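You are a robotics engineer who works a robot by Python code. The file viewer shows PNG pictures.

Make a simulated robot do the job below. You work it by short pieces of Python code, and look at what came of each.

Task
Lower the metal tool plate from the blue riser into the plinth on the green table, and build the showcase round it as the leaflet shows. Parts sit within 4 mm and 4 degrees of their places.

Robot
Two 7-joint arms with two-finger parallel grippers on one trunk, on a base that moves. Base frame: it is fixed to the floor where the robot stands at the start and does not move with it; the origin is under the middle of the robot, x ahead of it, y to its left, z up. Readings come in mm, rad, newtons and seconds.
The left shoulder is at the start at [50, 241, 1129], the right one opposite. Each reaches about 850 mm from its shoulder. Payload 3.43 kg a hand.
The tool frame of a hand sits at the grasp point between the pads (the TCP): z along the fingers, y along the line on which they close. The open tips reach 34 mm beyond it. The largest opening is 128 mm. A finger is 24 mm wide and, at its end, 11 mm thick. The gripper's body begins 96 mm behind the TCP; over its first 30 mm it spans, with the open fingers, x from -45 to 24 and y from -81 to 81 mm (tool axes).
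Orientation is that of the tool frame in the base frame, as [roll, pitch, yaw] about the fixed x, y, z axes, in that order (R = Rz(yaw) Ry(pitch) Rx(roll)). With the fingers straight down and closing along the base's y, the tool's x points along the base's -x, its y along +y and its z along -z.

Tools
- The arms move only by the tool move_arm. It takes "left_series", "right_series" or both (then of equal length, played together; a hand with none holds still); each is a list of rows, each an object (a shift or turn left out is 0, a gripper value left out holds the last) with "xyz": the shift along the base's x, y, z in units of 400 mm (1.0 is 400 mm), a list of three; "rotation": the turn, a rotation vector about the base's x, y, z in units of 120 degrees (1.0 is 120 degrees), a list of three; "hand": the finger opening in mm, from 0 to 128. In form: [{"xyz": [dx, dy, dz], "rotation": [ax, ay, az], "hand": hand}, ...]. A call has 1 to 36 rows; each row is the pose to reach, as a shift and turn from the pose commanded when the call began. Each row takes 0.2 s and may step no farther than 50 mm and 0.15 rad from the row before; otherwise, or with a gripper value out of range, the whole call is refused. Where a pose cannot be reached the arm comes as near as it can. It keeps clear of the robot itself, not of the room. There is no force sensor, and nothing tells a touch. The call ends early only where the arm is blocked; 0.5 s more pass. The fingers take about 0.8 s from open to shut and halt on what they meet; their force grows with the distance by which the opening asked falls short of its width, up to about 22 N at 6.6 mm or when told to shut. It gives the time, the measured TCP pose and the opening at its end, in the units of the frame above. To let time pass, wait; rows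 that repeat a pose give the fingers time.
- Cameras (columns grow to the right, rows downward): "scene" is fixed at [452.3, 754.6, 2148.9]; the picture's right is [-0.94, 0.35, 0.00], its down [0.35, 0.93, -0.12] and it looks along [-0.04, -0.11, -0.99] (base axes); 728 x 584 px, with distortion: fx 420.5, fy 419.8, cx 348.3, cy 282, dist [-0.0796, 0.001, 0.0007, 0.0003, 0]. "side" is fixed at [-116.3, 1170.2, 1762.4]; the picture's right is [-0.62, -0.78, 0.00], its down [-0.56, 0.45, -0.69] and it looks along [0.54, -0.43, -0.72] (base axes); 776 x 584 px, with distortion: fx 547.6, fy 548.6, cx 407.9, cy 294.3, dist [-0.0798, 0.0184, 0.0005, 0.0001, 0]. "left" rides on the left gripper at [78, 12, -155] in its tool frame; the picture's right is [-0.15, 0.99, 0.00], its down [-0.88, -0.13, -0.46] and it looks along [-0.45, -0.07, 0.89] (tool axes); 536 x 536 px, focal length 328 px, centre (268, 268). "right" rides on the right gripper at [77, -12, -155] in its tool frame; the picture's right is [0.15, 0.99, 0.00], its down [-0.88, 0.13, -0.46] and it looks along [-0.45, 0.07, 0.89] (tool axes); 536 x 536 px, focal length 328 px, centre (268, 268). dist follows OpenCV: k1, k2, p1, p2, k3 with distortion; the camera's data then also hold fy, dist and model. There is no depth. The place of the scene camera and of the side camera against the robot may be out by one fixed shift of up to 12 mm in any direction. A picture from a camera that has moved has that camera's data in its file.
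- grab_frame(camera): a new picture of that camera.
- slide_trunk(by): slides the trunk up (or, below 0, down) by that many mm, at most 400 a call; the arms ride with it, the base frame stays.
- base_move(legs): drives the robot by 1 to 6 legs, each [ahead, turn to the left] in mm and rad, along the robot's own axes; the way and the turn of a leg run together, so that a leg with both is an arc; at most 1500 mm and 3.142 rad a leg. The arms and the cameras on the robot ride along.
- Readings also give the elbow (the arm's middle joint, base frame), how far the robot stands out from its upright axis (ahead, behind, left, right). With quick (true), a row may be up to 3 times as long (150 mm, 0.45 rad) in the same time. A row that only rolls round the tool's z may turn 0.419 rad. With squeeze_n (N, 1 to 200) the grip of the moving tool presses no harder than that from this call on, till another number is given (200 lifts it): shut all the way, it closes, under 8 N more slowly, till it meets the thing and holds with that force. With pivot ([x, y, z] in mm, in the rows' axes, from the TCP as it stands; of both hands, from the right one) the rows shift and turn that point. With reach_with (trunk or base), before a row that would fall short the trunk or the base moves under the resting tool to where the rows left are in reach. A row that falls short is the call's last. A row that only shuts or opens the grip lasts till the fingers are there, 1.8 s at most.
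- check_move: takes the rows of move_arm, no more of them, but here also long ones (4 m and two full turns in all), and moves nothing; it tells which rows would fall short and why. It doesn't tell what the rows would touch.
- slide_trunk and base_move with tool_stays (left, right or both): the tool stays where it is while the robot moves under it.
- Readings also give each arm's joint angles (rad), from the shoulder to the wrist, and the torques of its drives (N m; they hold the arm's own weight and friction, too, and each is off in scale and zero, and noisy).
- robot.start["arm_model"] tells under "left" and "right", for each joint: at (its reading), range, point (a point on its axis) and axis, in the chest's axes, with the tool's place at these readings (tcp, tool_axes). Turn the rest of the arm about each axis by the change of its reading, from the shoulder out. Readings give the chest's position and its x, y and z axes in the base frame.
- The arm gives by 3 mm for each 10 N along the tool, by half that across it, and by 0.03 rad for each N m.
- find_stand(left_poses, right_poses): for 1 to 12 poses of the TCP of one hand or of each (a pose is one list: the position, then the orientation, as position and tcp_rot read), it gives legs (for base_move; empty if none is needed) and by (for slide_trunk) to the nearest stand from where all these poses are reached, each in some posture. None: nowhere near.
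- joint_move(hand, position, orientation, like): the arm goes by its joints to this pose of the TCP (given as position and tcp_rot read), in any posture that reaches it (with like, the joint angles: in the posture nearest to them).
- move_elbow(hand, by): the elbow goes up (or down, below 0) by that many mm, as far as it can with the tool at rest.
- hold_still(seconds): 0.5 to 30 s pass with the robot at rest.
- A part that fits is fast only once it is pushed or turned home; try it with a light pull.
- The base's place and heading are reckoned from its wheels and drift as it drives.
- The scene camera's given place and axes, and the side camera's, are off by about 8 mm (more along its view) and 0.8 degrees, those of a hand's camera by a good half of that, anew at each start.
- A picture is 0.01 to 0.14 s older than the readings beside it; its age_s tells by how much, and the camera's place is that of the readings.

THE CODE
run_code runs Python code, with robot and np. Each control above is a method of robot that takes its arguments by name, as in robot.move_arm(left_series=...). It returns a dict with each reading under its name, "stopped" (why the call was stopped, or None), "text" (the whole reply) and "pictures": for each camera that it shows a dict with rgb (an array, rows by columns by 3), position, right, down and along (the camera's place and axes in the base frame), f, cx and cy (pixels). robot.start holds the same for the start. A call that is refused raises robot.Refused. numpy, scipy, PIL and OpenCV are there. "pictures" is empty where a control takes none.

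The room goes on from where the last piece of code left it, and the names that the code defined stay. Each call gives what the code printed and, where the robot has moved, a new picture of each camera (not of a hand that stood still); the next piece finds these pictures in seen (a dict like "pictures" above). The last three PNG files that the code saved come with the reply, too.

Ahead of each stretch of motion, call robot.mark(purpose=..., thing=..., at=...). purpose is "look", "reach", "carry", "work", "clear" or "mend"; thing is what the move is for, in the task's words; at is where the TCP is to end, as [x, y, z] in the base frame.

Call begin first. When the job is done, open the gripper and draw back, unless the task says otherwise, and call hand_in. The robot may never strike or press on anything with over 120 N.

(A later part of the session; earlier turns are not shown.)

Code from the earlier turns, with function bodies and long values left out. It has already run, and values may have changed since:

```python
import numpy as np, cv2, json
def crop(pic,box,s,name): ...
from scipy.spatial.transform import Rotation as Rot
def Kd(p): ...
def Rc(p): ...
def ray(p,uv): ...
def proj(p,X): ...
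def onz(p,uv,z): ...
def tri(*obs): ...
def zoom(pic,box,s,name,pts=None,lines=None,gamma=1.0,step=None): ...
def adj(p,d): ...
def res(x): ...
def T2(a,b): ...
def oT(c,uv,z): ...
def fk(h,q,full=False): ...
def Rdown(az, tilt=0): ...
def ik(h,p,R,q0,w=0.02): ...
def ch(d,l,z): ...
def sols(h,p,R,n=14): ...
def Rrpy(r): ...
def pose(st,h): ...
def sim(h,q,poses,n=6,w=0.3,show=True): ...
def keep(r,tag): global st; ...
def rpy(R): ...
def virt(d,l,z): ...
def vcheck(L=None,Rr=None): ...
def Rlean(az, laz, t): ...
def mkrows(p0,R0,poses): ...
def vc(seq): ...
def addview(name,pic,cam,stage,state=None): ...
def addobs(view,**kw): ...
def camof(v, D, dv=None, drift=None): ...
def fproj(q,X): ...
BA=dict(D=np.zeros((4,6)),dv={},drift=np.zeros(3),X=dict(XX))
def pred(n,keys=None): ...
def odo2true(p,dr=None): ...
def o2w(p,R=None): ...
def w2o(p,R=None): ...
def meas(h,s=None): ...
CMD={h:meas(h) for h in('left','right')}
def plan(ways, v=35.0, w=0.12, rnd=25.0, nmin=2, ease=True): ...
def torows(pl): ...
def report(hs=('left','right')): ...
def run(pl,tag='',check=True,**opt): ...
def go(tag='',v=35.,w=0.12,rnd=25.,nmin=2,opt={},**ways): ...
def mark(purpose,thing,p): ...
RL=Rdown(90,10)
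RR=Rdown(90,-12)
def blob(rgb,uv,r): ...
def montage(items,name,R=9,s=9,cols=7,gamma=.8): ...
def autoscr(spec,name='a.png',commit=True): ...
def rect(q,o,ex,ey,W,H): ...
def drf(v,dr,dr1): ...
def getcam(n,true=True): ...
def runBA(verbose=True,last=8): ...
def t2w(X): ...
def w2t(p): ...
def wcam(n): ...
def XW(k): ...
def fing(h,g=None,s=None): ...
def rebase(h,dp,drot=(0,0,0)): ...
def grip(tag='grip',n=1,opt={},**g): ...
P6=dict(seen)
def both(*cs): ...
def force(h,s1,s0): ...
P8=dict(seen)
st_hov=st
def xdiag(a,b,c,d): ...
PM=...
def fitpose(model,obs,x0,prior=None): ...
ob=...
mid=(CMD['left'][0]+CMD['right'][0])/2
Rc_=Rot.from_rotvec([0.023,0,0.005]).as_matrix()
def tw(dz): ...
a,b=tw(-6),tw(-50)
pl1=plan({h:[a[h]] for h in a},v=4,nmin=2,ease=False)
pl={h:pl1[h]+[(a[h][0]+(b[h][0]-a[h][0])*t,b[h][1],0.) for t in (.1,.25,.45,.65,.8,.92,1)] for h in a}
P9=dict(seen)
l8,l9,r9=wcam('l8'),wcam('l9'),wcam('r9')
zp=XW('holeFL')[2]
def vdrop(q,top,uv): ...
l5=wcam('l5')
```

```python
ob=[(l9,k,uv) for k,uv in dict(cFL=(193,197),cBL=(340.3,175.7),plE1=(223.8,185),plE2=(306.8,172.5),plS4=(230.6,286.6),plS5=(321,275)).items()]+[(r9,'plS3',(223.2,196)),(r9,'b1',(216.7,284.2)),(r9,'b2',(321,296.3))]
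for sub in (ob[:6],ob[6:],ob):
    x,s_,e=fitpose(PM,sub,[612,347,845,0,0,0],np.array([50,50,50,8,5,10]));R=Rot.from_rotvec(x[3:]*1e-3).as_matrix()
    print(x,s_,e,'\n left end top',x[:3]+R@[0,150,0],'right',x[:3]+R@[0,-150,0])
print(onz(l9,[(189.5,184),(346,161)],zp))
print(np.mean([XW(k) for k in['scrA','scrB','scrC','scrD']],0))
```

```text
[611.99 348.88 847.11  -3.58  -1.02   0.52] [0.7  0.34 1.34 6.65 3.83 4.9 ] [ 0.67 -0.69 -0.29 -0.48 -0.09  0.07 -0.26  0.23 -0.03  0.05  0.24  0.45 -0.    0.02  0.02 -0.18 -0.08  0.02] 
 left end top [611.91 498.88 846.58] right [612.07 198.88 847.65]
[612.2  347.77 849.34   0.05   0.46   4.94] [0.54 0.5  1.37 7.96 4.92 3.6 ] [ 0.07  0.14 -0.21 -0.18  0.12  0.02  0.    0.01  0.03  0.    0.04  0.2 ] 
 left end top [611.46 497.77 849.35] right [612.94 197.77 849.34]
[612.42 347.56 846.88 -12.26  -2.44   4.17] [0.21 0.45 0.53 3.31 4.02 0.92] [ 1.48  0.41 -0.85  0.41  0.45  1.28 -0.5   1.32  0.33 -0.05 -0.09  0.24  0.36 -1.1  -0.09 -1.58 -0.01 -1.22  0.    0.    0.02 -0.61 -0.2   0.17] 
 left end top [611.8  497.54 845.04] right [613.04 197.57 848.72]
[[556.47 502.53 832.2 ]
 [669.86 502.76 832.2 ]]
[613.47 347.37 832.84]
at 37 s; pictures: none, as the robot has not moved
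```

```python
mark('clear','metal tool plate',(600,1030,1200))
up={'left':8.,'right':4.};op={'left':84.,'right':80.}
a={h:(CMD[h][0]+[-1,0,up[h]],CMD[h][1]) for h in CMD}
r=run({h:[(*a[h],0.),(*a[h],op[h])] for h in a},'release',check=False)
R9=Rdown(90)
r=go('away',v=42,rnd=30,left=[((611,508,1040),RL),((610,640,1140),RL),((600,1030,1200),RL)],right=[((611,186,1030),RR),((640,165,1080),Rdown(90,-8)),((700,120,1085),Rdown(90,-3),60)])
P10=None
```

```text
{"left joints allow a turn about the tool's z of": [2.967, -1.396], "right joints allow a turn about the tool's z of": [4.363, -1.571]}
left p [609.62 488.64 916.5 ] err [-1.47 -0.15  0.96] rot mrad [-2.47 -0.54 -3.31] grip 83.7 q [ 1.76 -0.24 -1.99  1.49  1.81 -0.98  0.02] tq [11.25  1.15  5.37 -1.49 -0.15  0.26 -0.03]
right p [610.29 205.39 898.8 ] err [-2.32 -1.62 -0.26] rot mrad [-5.45  1.59 -2.04] grip 80.0 q [ 1.78  1.64 -2.09  1.89 -1.45  1.23 -1.34] tq [ 4.91 -2.17  7.6   0.17  0.27 -0.09  0.06]
chest [ 258.92  633.95 1225.2 ] clock 39.2
{"left joints allow a turn about the tool's z of": [1.92, -4.014], "right joints allow a turn about the tool's z of": [4.363, -1.396]}
left p [ 599.67 1027.94 1202.3 ] err [-0.33 -2.06  2.3 ] rot mrad [-1.47 -2.55 -4.95] grip 83.7 q [ 2.23  1.32 -1.65  1.79  2.05 -1.99 -1.  ] tq [ 7.13 -6.57  5.08 -1.75  0.06  0.14 -0.07]
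right p [ 699.36  119.23 1085.2 ] err [-0.64 -0.77  0.2 ] rot mrad [ 0.64 -2.59  2.46] grip 59.8 q [ 2.04  1.38 -1.83  1.44 -1.46  1.77 -1.47] tq [ 8.35 -4.84  7.76 -0.54  0.12 -0.06  0.06]
chest [ 261.21  634.9  1225.3 ] clock 43.8
at 44 s; pictures: scene, right, left, side
```

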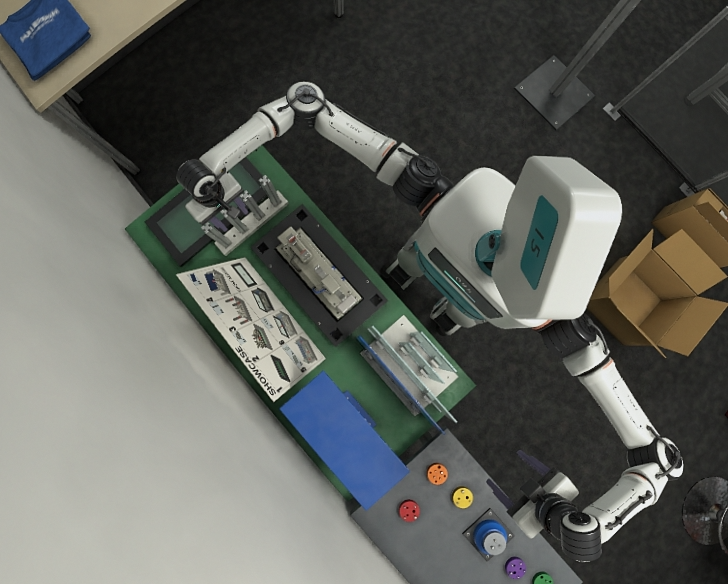

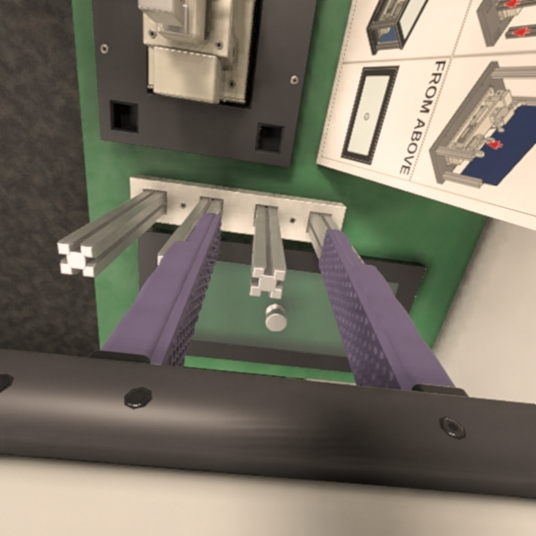

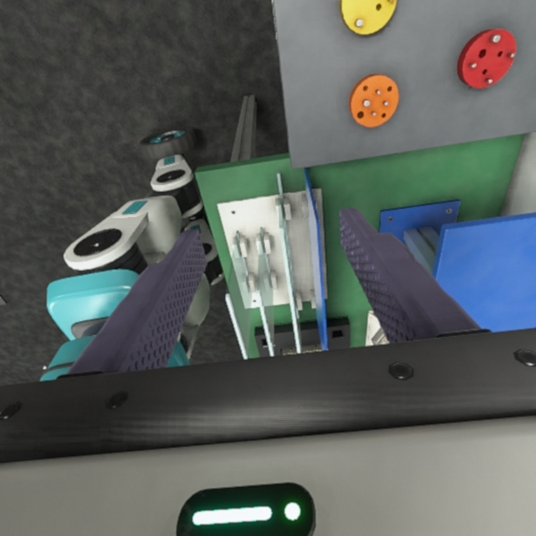

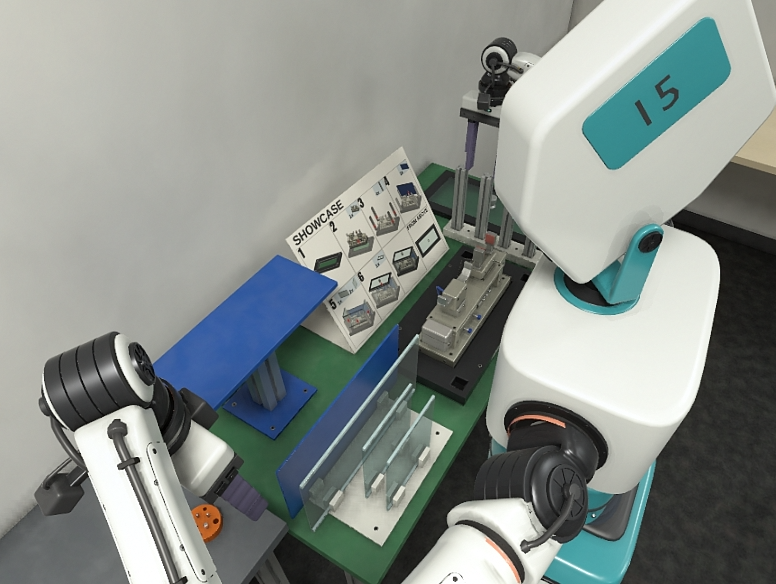

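```python
P10=dict(seen); addview('r10',P10['right'],'right',2,st)
autoscr({'r10':['scrA','scrC','rackS1','rackS2']},'c.png')
zoom(P10['right'],(45,170,360,345),4,'a.png',step=10,pts=pred('r10').values())
zoom(P10['right'],(90,20,310,175),5.5,'b.png',gamma=.6,pts=pred('r10').values())
```

```text
at 44 s; pictures: c.png, a.png, b.png
```

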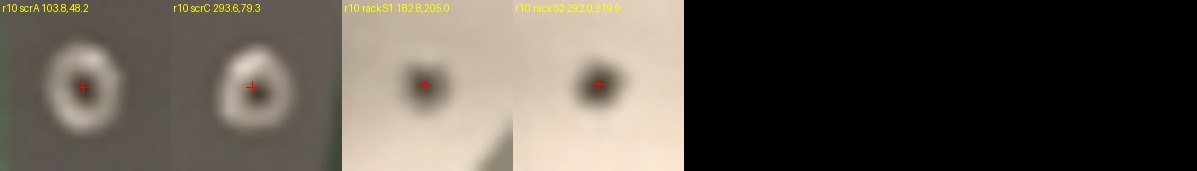

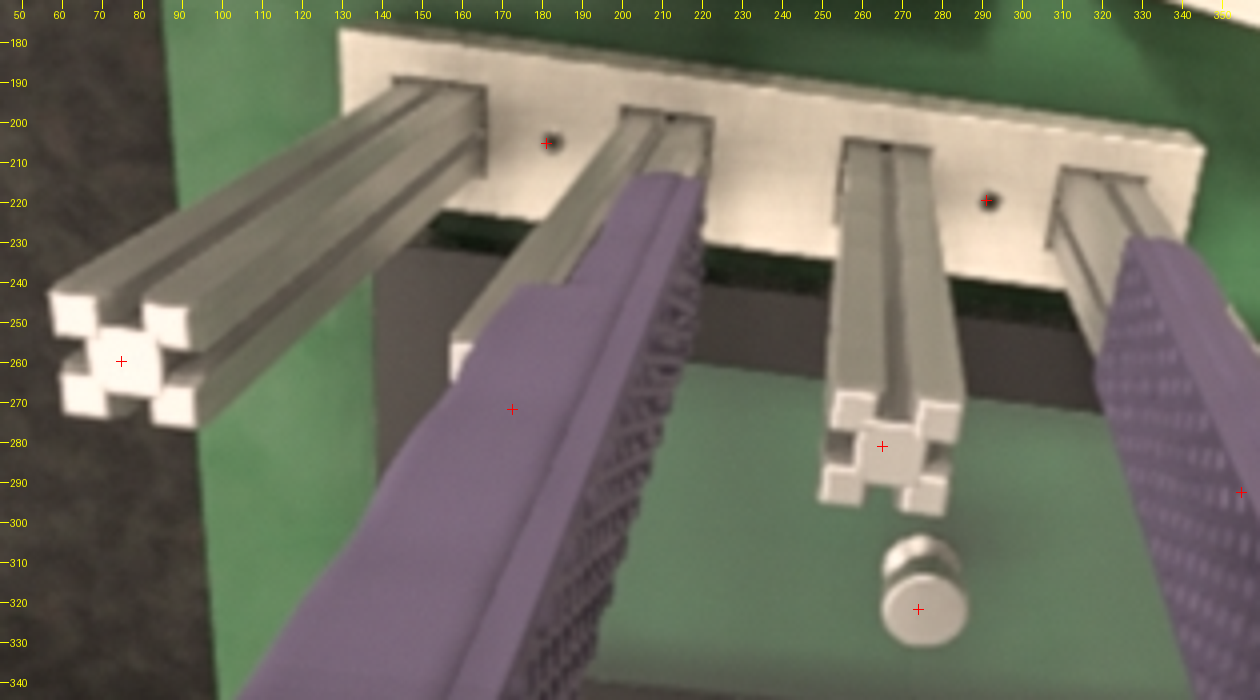

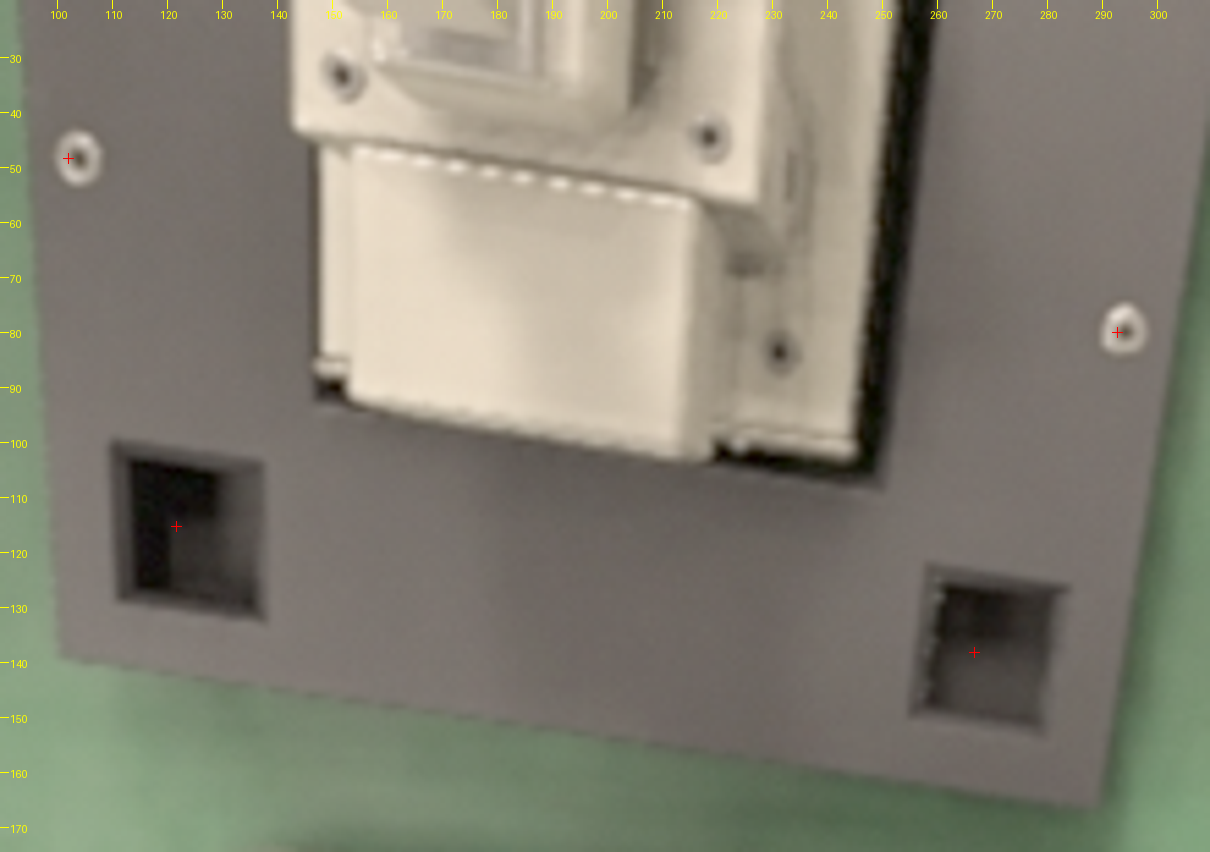

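```python
hFR=[(109.3,99.2),(137.8,103.3),(138.2,132.7),(110.5,129)];hBR=[(257.8,121.7),(284.3,125.8),(279.5,153.3),(254.5,149.8)]
p1=[(57,241.7),(91.5,246),(93.8,276.5),(60.3,273)];p3=[(252.8,266.7),(285.3,270),(280.7,298.5),(249,295)]
addobs('r10',holeFR=xdiag(*hFR),holeBR=xdiag(*hBR),post1=xdiag(*p1),post3=xdiag(*p3),knob=(275.7,322),scrC=(293.8,79.4))
runBA(last=3)
for k in ['holeFR','holeFL','holeBR','holeBL','scrA','scrB','scrC','scrD','post1','post2','post3','post4','knob','rackS1','rackS2']: print(k,XW(k),BA['sd'][k])
q=wcam('r10');zp=XW('holeFR')[2]
print(onz(q,hFR,zp),onz(q,hBR,zp),onz(q,p1,XW('post1')[2]),onz(q,p3,XW('post1')[2]),sep='\n')
print('groove',onz(q,[(263.3,268),(274.5,269),(262.8,274.5),(273.5,275.5),(68.3,243.3),(80.3,244.7)],XW('post1')[2]))
print('rack holes',onz(q,[(142.3,188),(166,191.3),(199.5,195.5),(222.8,198.7),(255.3,203.3),(277.5,206.5),(309.7,210.7),(331.3,213.8),(306,231.5)],XW('rackS1')[2]-.5))
print('opening',onz(q,[(146.5,92.5),(250.7,109)],zp),'plate',onz(q,[(146.5,87.5),(245.3,103)],847))
def chk(h,*ways):
    c=robot.check_move(**{h+'_series':mkrows(*w2o(*CMD[h]),[w2o(*a[:2]) for a in ways])});print(c['text'])
chk('right',*[(p,R9) for p in [(775,72,1060),(775,72,1000),(775,72,1060),(725,170,1065),(722,500,1065),(695,530,1050),(695,530,1000),(695,530,1070),(704,72,1070),(704,72,1000),(704,72,1060),(695,165,1050),(695,165,1000),(563,72,1070),(563,72,1000),(563,72,1060),(528,200,1100),(528,400,1130),(531,530,1100),(531,530,1000),(531,530,1070),(634,72,1070)]])
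```

```text
cost 89.4 n 287
[[ 0.27  4.73  0.41  1.56 -3.03 -6.13]
 [-0.68  1.44  7.   -1.08 -0.49  5.19]]
sd [0.79 1.56 1.69 1.34 1.32 1.59 0.84 1.02 2.04 1.42 1.21 1.4 ]
drift [ 21.59  13.45 -10.6 ] [ 0.03 -1.13 -0.42]
l9 2 0.11 [ 0.36 -1.07 -0.25  0.99  0.47  0.16] []
r9 2 0.09 [ 0.47 -0.02 -0.27  0.06  0.56  0.18] []
r10 9 0.21 [-0.51  0.03 -0.01  0.03 -1.67 -0.37] []
holeFR [531.51 165.27 832.04] [0.83 0.8  2.21]
holeFL [530.63 530.04 831.98] [1.14 1.06 2.2 ]
holeBR [695.39 165.15 832.3 ] [0.99 1.   2.21]
holeBL [695.44 530.41 832.38] [1.23 1.16 2.2 ]
scrA [513.78 226.71 832.74] [0.85 0.81 2.2 ]
scrB [513.26 467.57 832.77] [1.04 0.99 2.18]
scrC [714.   227.05 832.66] [0.98 1.   2.2 ]
scrD [713.73 467.94 832.51] [1.17 1.17 2.2 ]
post1 [ 563.57   71.33 1014.63] [0.81 0.87 2.23]
post2 [ 634.7    70.88 1014.48] [0.92 0.86 2.25]
post3 [ 704.76   71.44 1014.35] [1.02 1.03 2.28]
post4 [ 775.4    71.97 1014.34] [1.4  1.51 2.28]
knob [739.01 -71.9  847.67] [1.28 1.07 2.61]
rackS1 [599.09  71.66 826.96] [0.89 0.9  2.44]
rackS2 [739.52  72.18 827.05] [1.1  1.03 2.46]
[[516.63 179.82 832.04]
 [547.35 180.17 832.04]
 [547.21 149.87 832.04]
 [516.32 149.39 832.04]]
[[680.66 180.51 832.04]
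 [711.01 180.55 832.04]
 [710.22 150.53 832.04]
 [680.71 150.25 832.04]]
[[ 551.54   83.67 1014.63]
 [ 575.55   83.69 1014.63]
 [ 575.38   59.06 1014.63]
 [ 551.02   58.65 1014.63]]
[[ 692.53   83.29 1014.63]
 [ 716.98   83.92 1014.63]
 [ 717.41   59.29 1014.63]
 [ 692.56   59.04 1014.63]]
groove [[ 700.42   83.3  1014.63]
 [ 708.83   83.63 1014.63]
 [ 700.78   77.93 1014.63]
 [ 708.89   78.19 1014.63]
 [ 559.35   83.52 1014.63]
 [ 567.71   83.61 1014.63]]
rack holes [[549.07  86.18 826.46]
 [578.    86.16 826.46]
 [619.36  86.71 826.46]
 [648.47  86.76 826.46]
 [689.58  86.64 826.46]
 [718.    86.49 826.46]
 [759.62  86.83 826.46]
 [787.92  86.7  826.46]
 [760.17  58.86 826.46]]
opening [[556.9  192.17 832.04]
 [671.17 192.2  832.04]] plate [[561.74 196.5  847.  ]
 [665.37 196.76 847.  ]]
every row is in reach
at 44 s; pictures: scene, side
```

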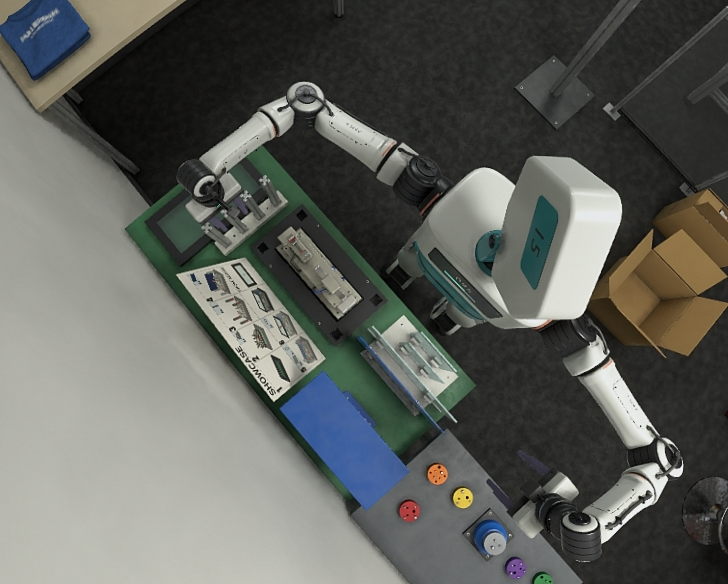

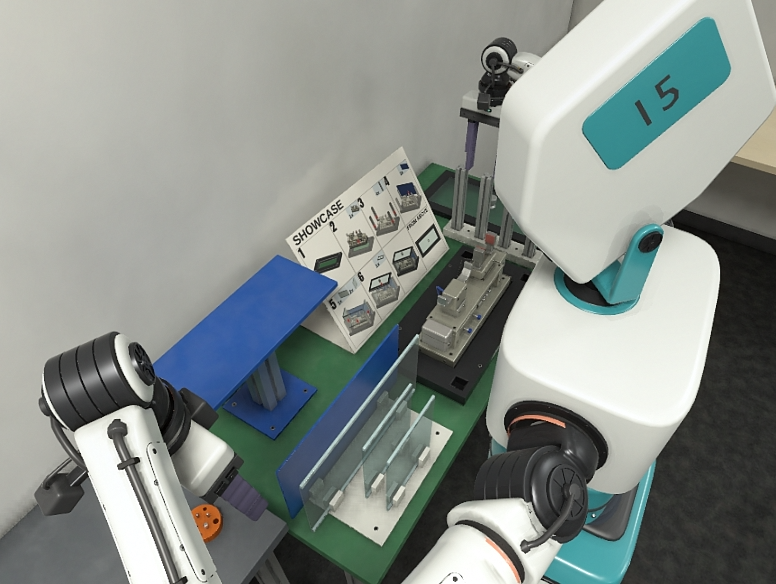

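```python
rebase('right',(-0.8,-0.6,0.2),(0,0,1))
mark('reach','post for the back left corner',(775.2,71.7,1000))
r=go('toP4',v=32,rnd=14,right=[((775.2,71.7,1066),R9,46),((775.2,71.7,1000),R9,46)])
st_a=st;PA=robot.grab_frame(camera='right')['pictures']['right']
r=grip(right=0)
```

```text
{"right joints allow a turn about the tool's z of": [4.712, -1.222]}
right p [ 774.95   72.76 1000.7 ] err [-0.25  1.06  0.7 ] rot mrad [ 4.   -3.59  0.59] grip 45.8 q [ 1.76  1.13 -1.85  0.98 -1.44  1.52 -1.7 ] tq [10.93 -2.15  6.85 -1.45  0.11 -0.11  0.1 ]
chest [ 261.21  634.9  1225.3 ] clock 46.2
{"right joints allow a turn about the tool's z of": [4.712, -1.222]}
right p [ 774.91   72.67 1000.6 ] err [-0.29  0.97  0.6 ] rot mrad [1.   1.59 0.6 ] grip 24.8 q [ 1.76  1.13 -1.85  0.98 -1.44  1.52 -1.7 ] tq [11.53 -1.79  6.73 -1.34  0.05 -0.08  0.05]
chest [ 261.21  634.9  1225.3 ] clock 47.2
at 47 s; pictures: scene, right, side
```

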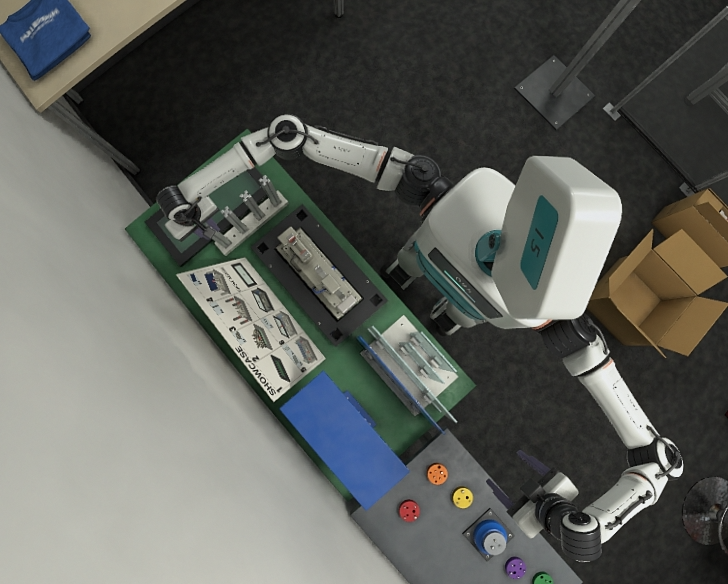

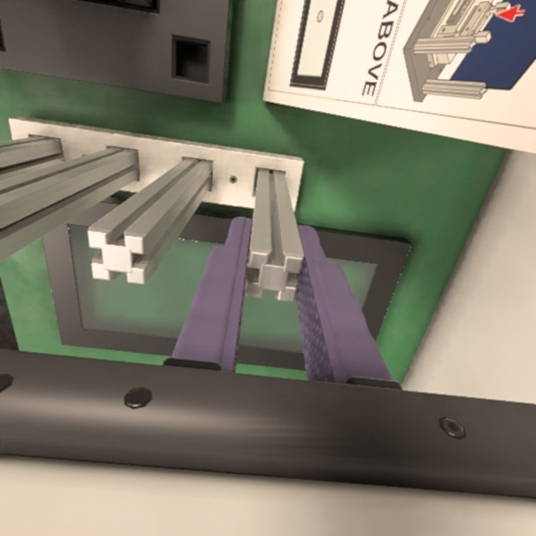

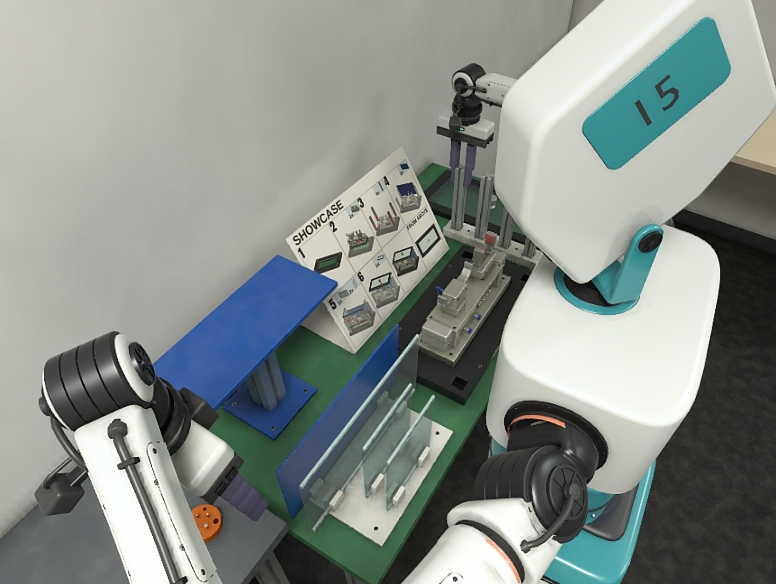

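```python
P11=dict(seen); addview('r11',P11['right'],'right',2,st); st_g=st
mark('carry','post for the back left corner',(695.4,530.2,1001))
r=go('toBL',v=36,rnd=14,right=[((775.2,71.7,1062),R9),((724,170,1070),R9),((722,470,1070),R9),((695.4,529.6,1062),R9),((695.4,529.6,1040),R9)])
Pn=robot.grab_frame(camera='right')['pictures']['right']
zoom(Pn,(215,110,335,320),5.5,'a.png',gamma=.7)
zoom(P11['right'],(60,20,335,320),4,'b.png',gamma=.8,step=10)
```

```text
{"right joints allow a turn about the tool's z of": [3.665, -2.618]}
right p [ 695.56  529.4  1039.1 ] err [ 0.16 -0.2  -0.9 ] rot mrad [1.   1.59 0.6 ] grip 24.8 q [ 1.89  0.58 -1.8   1.84 -1.33  1.45 -0.32] tq [13.02  0.72  8.22 -1.97  0.08 -0.16 -0.01]
chest [ 261.45  634.71 1225.5 ] clock 51.2
at 51 s; pictures: scene, right, side, a.png, b.png
```

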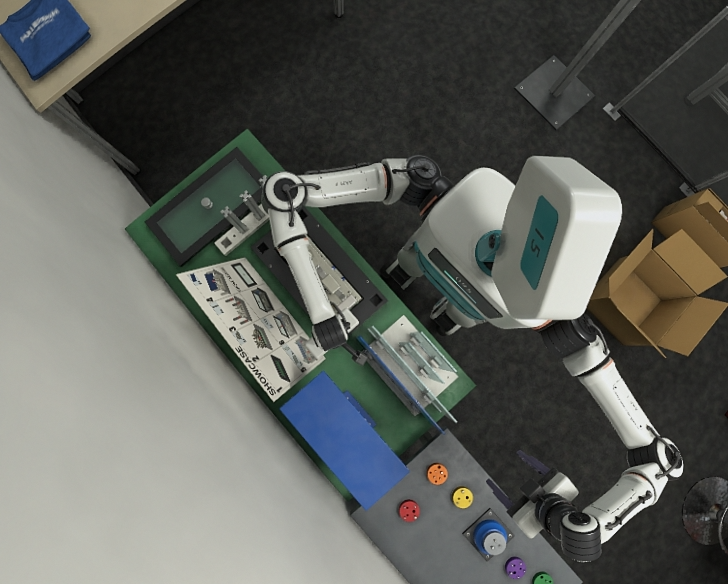

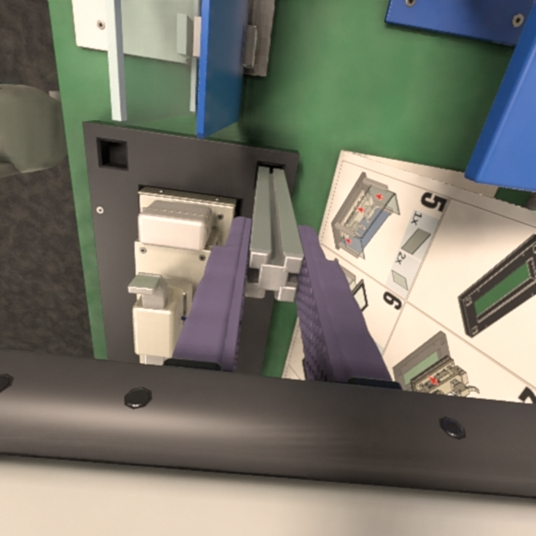

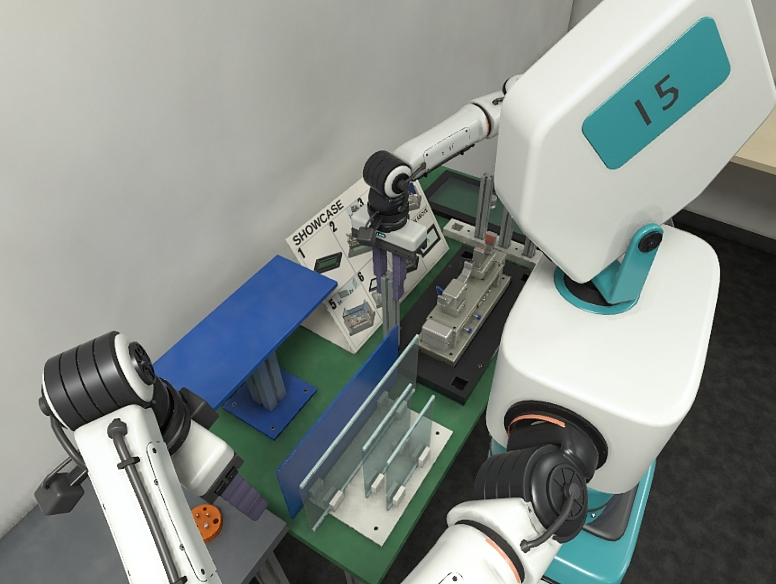

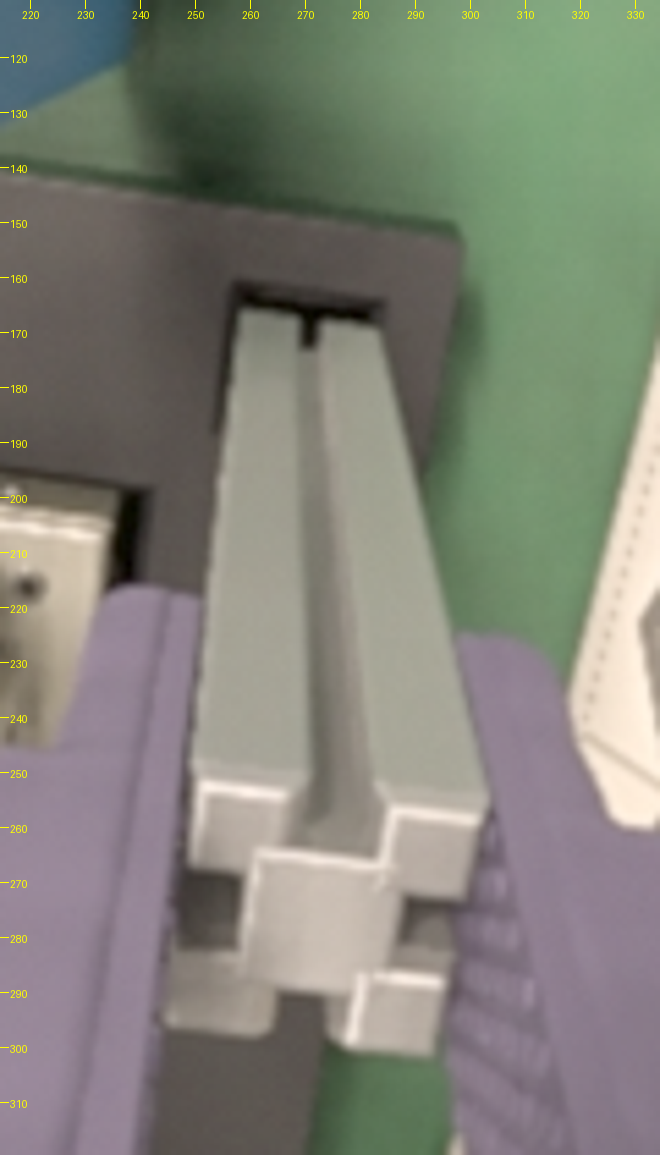

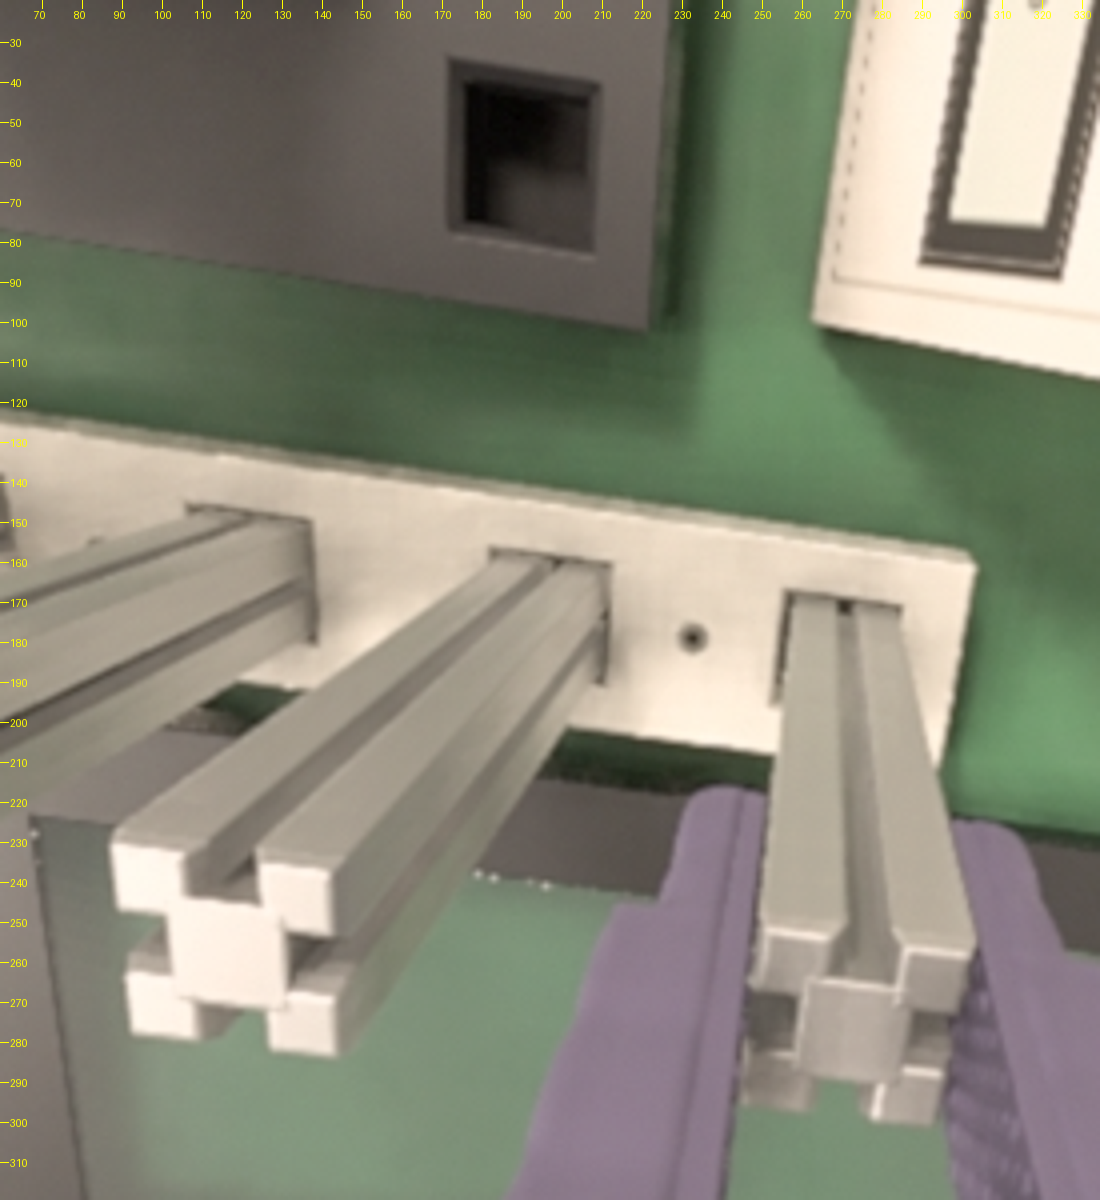

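```python
P12=dict(seen); addview('r12',P12['right'],'right',2,st)
addobs('r11',holeBR=xdiag((171.3,33.5),(209.8,39.8),(208.2,83.5),(171,77.3)),post3=xdiag((87.5,229.5),(142,236),(144,283.5),(92,277.5)))
autoscr({'r11':['rackS2'],'r12':['scrB','pr1','riserS1']},'c.png')
def avg(cam,n=4):
    ps=[robot.grab_frame(camera=cam)['pictures'][cam] for i in range(n)];q=dict(ps[0]);q['rgb']=np.mean([p['rgb'] for p in ps],0).round().astype(np.uint8);return q
A=avg('right');print(A['position'],P12['right']['position'])
zoom(A,(245,145,305,190),18,'a.png',gamma=.55,step=5)
zoom(A,(75,110,250,230),7,'b.png',gamma=.6,step=10)
```

```text
[ 411.9  798.7 1194.8] [ 411.9  798.7 1194.8]
at 51 s; pictures: c.png, a.png, b.png
```

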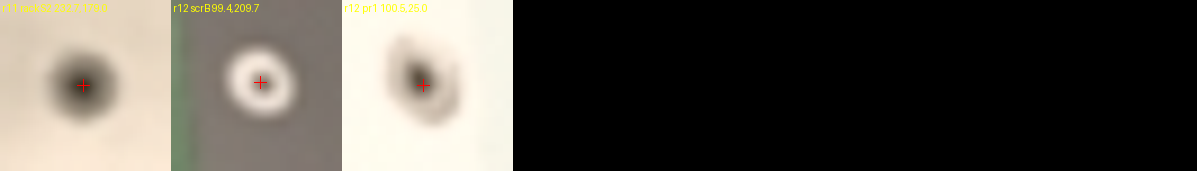

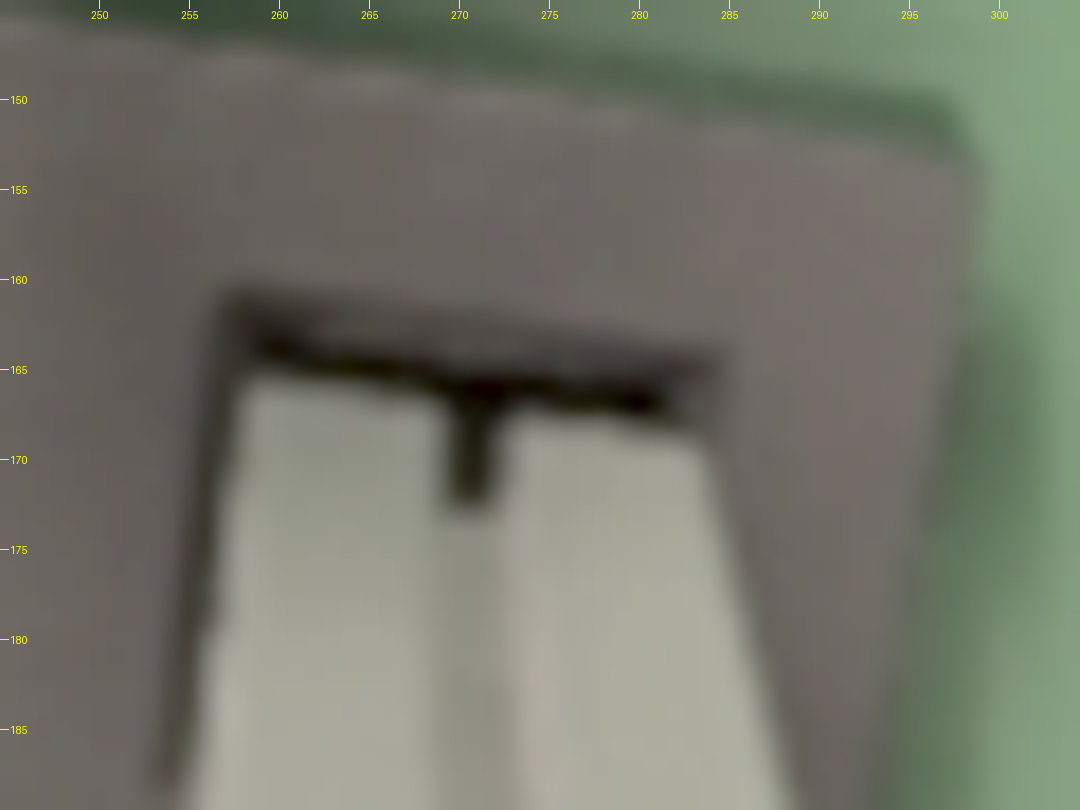

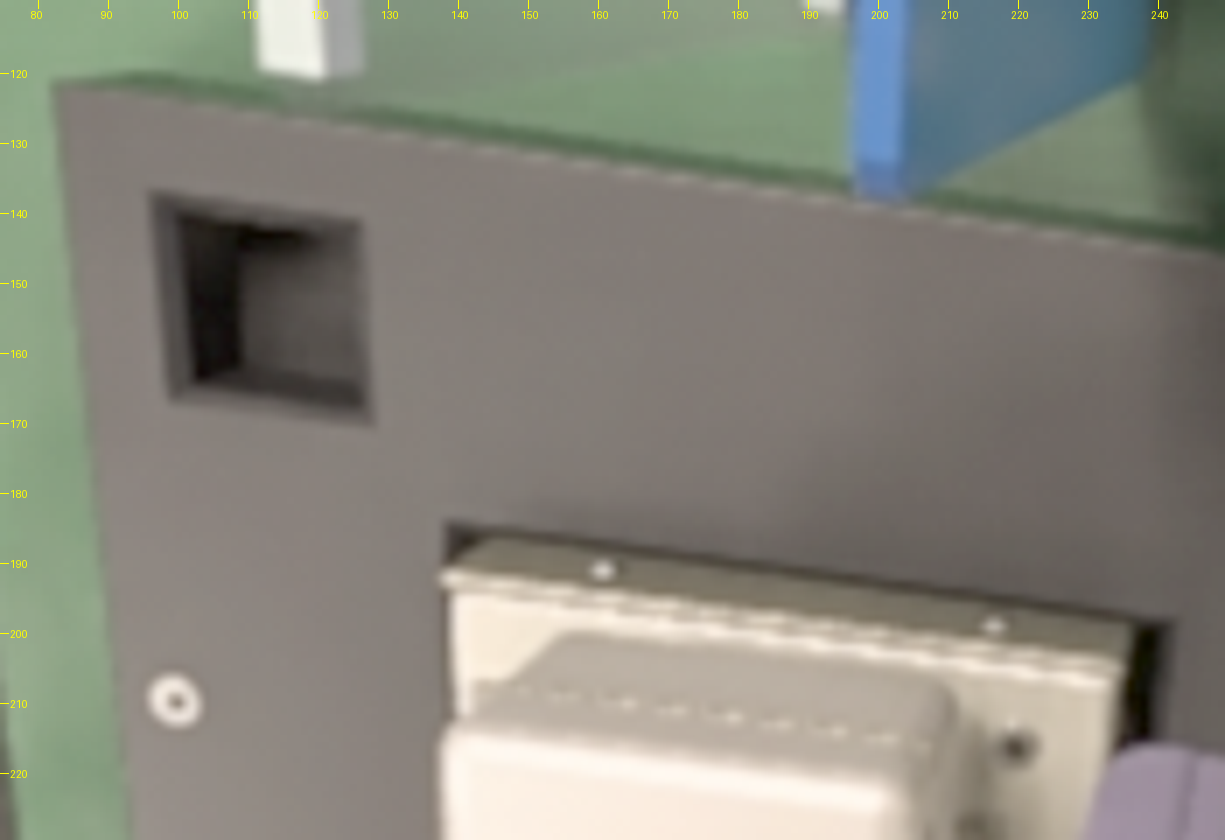

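```python
addobs('r12',pr1=(100.3,24.4),scrB=(99.5,209.7),holeFL=xdiag((95.5,136.5),(126,141),(128,170.5),(98.5,166.7)))
runBA(last=3)
q=wcam('r12');zp=np.mean([XW(k)[2] for k in('holeFL','holeBL','holeFR','holeBR')]);print(zp,XW('holeBL'),XW('post3'),meas('right')[0],q['position'])
print('rim',onz(q,[(256.5,160.2),(285.2,163.4)],zp))
for z in (840,845,850,855,860): print(z,onz(q,[(258,165.4),(283.5,168.4)],z).ravel())
zt=XW('post3')[2]+38.5
print('top',onz(q,[(249.3,249.3),(303.3,254.5)],zt-1.5).ravel(),onz(q,[(250.5,252),(301.5,257.3),(293.5,301.5),(244.5,296.3)],zt).ravel())
q=wcam('r11');print('rack hole',onz(q,[(255.3,166.7),(285.3,170.7),(251.7,195.7)],XW('rackS2')[2]-.5))
print('sock BR',onz(q,[(171.3,33.5),(209.8,39.8),(208.2,83.5),(171,77.3)],zp),onz(q,[(175.3,39.3),(206.7,43.8),(205.7,78),(175.3,74)],zp-3))
print('sock floor',vdrop(wcam('r12'),XW('holeFL')+[-13,-13,0],(108.5,162)))
zoom(P12['side'],(350,230,440,350),9,'a.png',gamma=.8)
```

```text
cost 96.9 n 299
[[ 0.44  4.14  1.03  1.23 -3.38 -5.79]
 [-0.52  0.92  7.9  -1.51 -0.69  5.55]]
sd [0.78 1.42 1.58 1.33 1.3  1.54 0.81 0.99 1.83 1.37 1.2  1.32]
drift [ 21.6   12.74 -10.52] [ 0.17 -0.99 -0.5 ]
r10 9 0.23 [-1.19 -0.23 -0.24  0.36 -1.11  0.29] []
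r11 3 0.16 [ 0.96  0.28  0.77 -0.33  0.39 -0.57] []
r12 3 0.21 [-0.34  0.07  0.14 -0.42 -0.49  0.04] []
831.6986317400064 [695.52 530.57 831.95] [ 703.85   72.58 1014.89] [ 695.56  529.4  1039.1 ] [ 683.73  602.35 1188.09]
rim [[680.48 545.12 831.7 ]
 [710.74 546.16 831.7 ]]
840 [682.73 541.56 840.   709.19 542.3  840.  ]
845 [682.74 542.44 845.   708.83 543.16 845.  ]
850 [682.76 543.31 850.   708.46 544.02 850.  ]
855 [682.77 544.18 855.   708.1  544.89 855.  ]
860 [682.79 545.06 860.   707.73 545.75 860.  ]
top [ 684.13  541.42 1051.89  708.9   542.31 1051.89] [ 684.82  540.85 1053.39  708.08  541.48 1053.39  708.69  517.48 1053.39  684.69  517.11 1053.39]
rack hole [[759.33  87.2  826.52]
 [788.37  87.58 826.52]
 [759.26  58.88 826.52]]
sock BR [[680.25 180.94 831.7 ]
 [710.89 181.13 831.7 ]
 [711.44 150.28 831.7 ]
 [680.26 150.39 831.7 ]] [[682.72 177.83 828.7 ]
 [708.07 178.41 828.7 ]
 [708.61 154.1  828.7 ]
 [683.05 153.39 828.7 ]]
sock floor (np.float64(811.2), np.float64(0.42))
at 51 s; pictures: a.png
```

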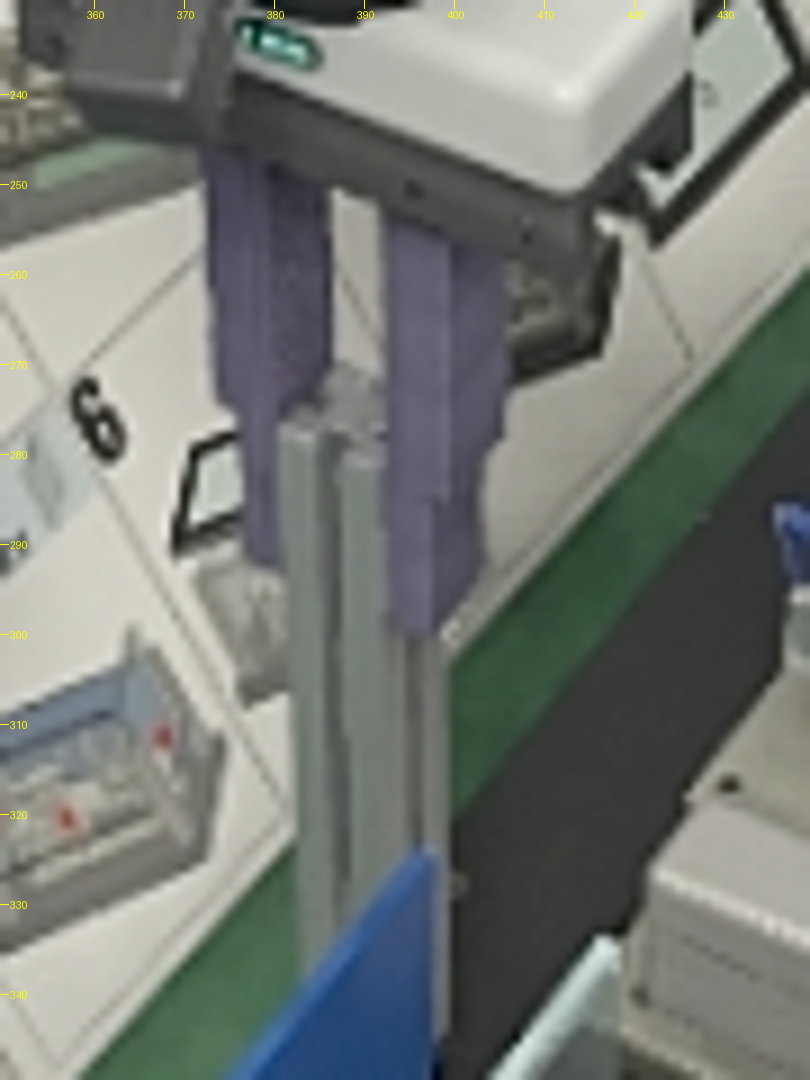

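```python
st_h=st
r=go('inBL',v=9,right=[((695.3,529.4,997),R9)])
print(force('right',st,st_h))
A=avg('right',2);zoom(A,(215,130,335,320),5.5,'a.png',gamma=.7)
```

```text
{"right joints allow a turn about the tool's z of": [3.316, -2.618]}
right p [ 695.55  530.8  1004.8 ] err [0.25 1.4  7.8 ] rot mrad [-2.   -1.59  0.6 ] grip 24.8 q [ 1.82  0.58 -1.84  1.85 -1.4   1.4  -0.3 ] tq [ 6.54 -0.05  3.83 -0.98 -0.1  -0.76  0.04]
chest [ 258.69  634.46 1226.8 ] clock 52.8
[  1.22   2.09 -17.32]
at 53 s; pictures: scene, right, side, a.png
```

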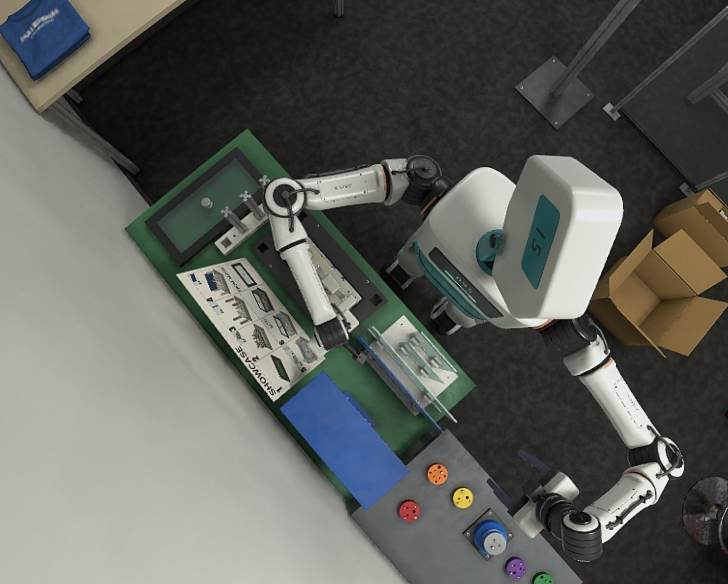

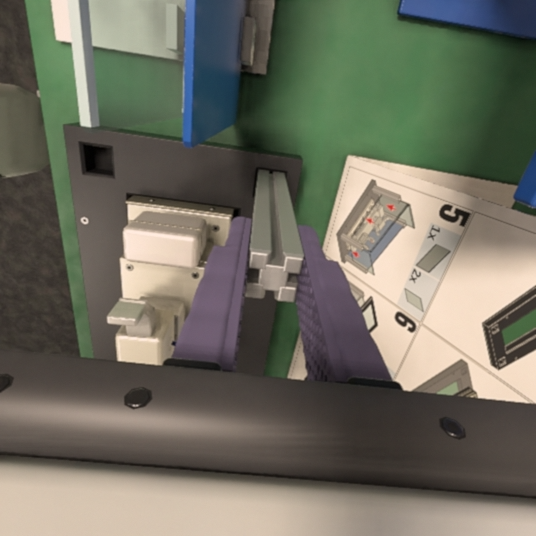

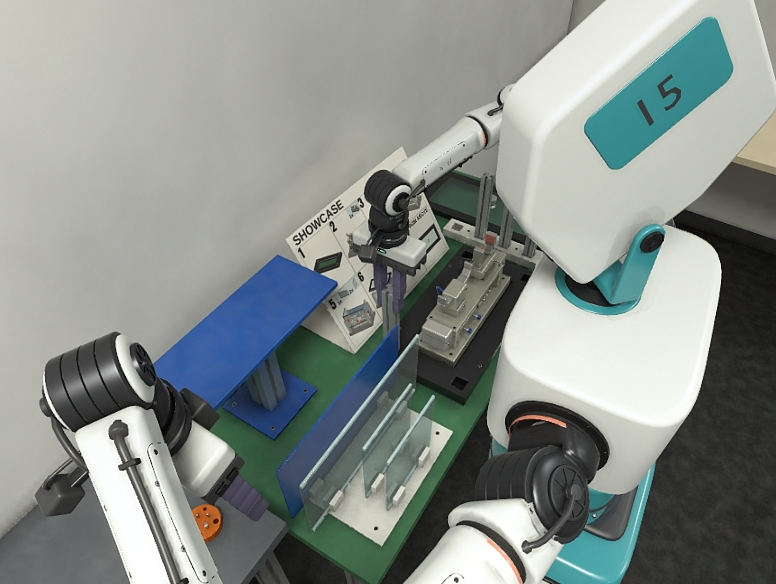

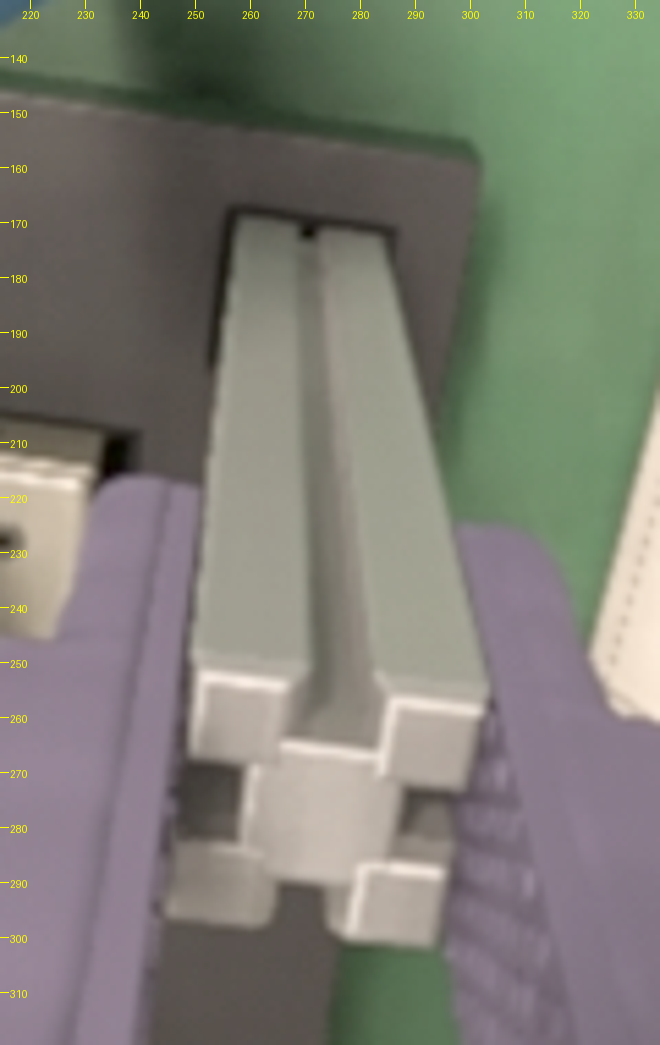

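```python
st_p=st
mark('work','post for the back left corner',(695.4,530.2,1009))
r=go('pullBL',v=9,right=[((695.3,529.6,1009),R9)])
print(force('right',st,st_h))
A=avg('right',2);zoom(A,(215,130,335,320),5.5,'a.png',gamma=.7)
```

```text
{"right joints allow a turn about the tool's z of": [3.665, -2.618]}
right p [ 695.25  529.42 1007.7 ] err [-0.05 -0.18 -1.3 ] rot mrad [ 0.    0.41 -1.4 ] grip 24.8 q [ 1.83  0.58 -1.83  1.85 -1.39  1.4  -0.3 ] tq [13.84  0.8   8.25 -1.6   0.07 -0.04  0.06]
chest [ 259.43  635.57 1226.  ] clock 53.7
[-0.52 -0.57  1.7 ]
at 54 s; pictures: scene, side, a.png
```

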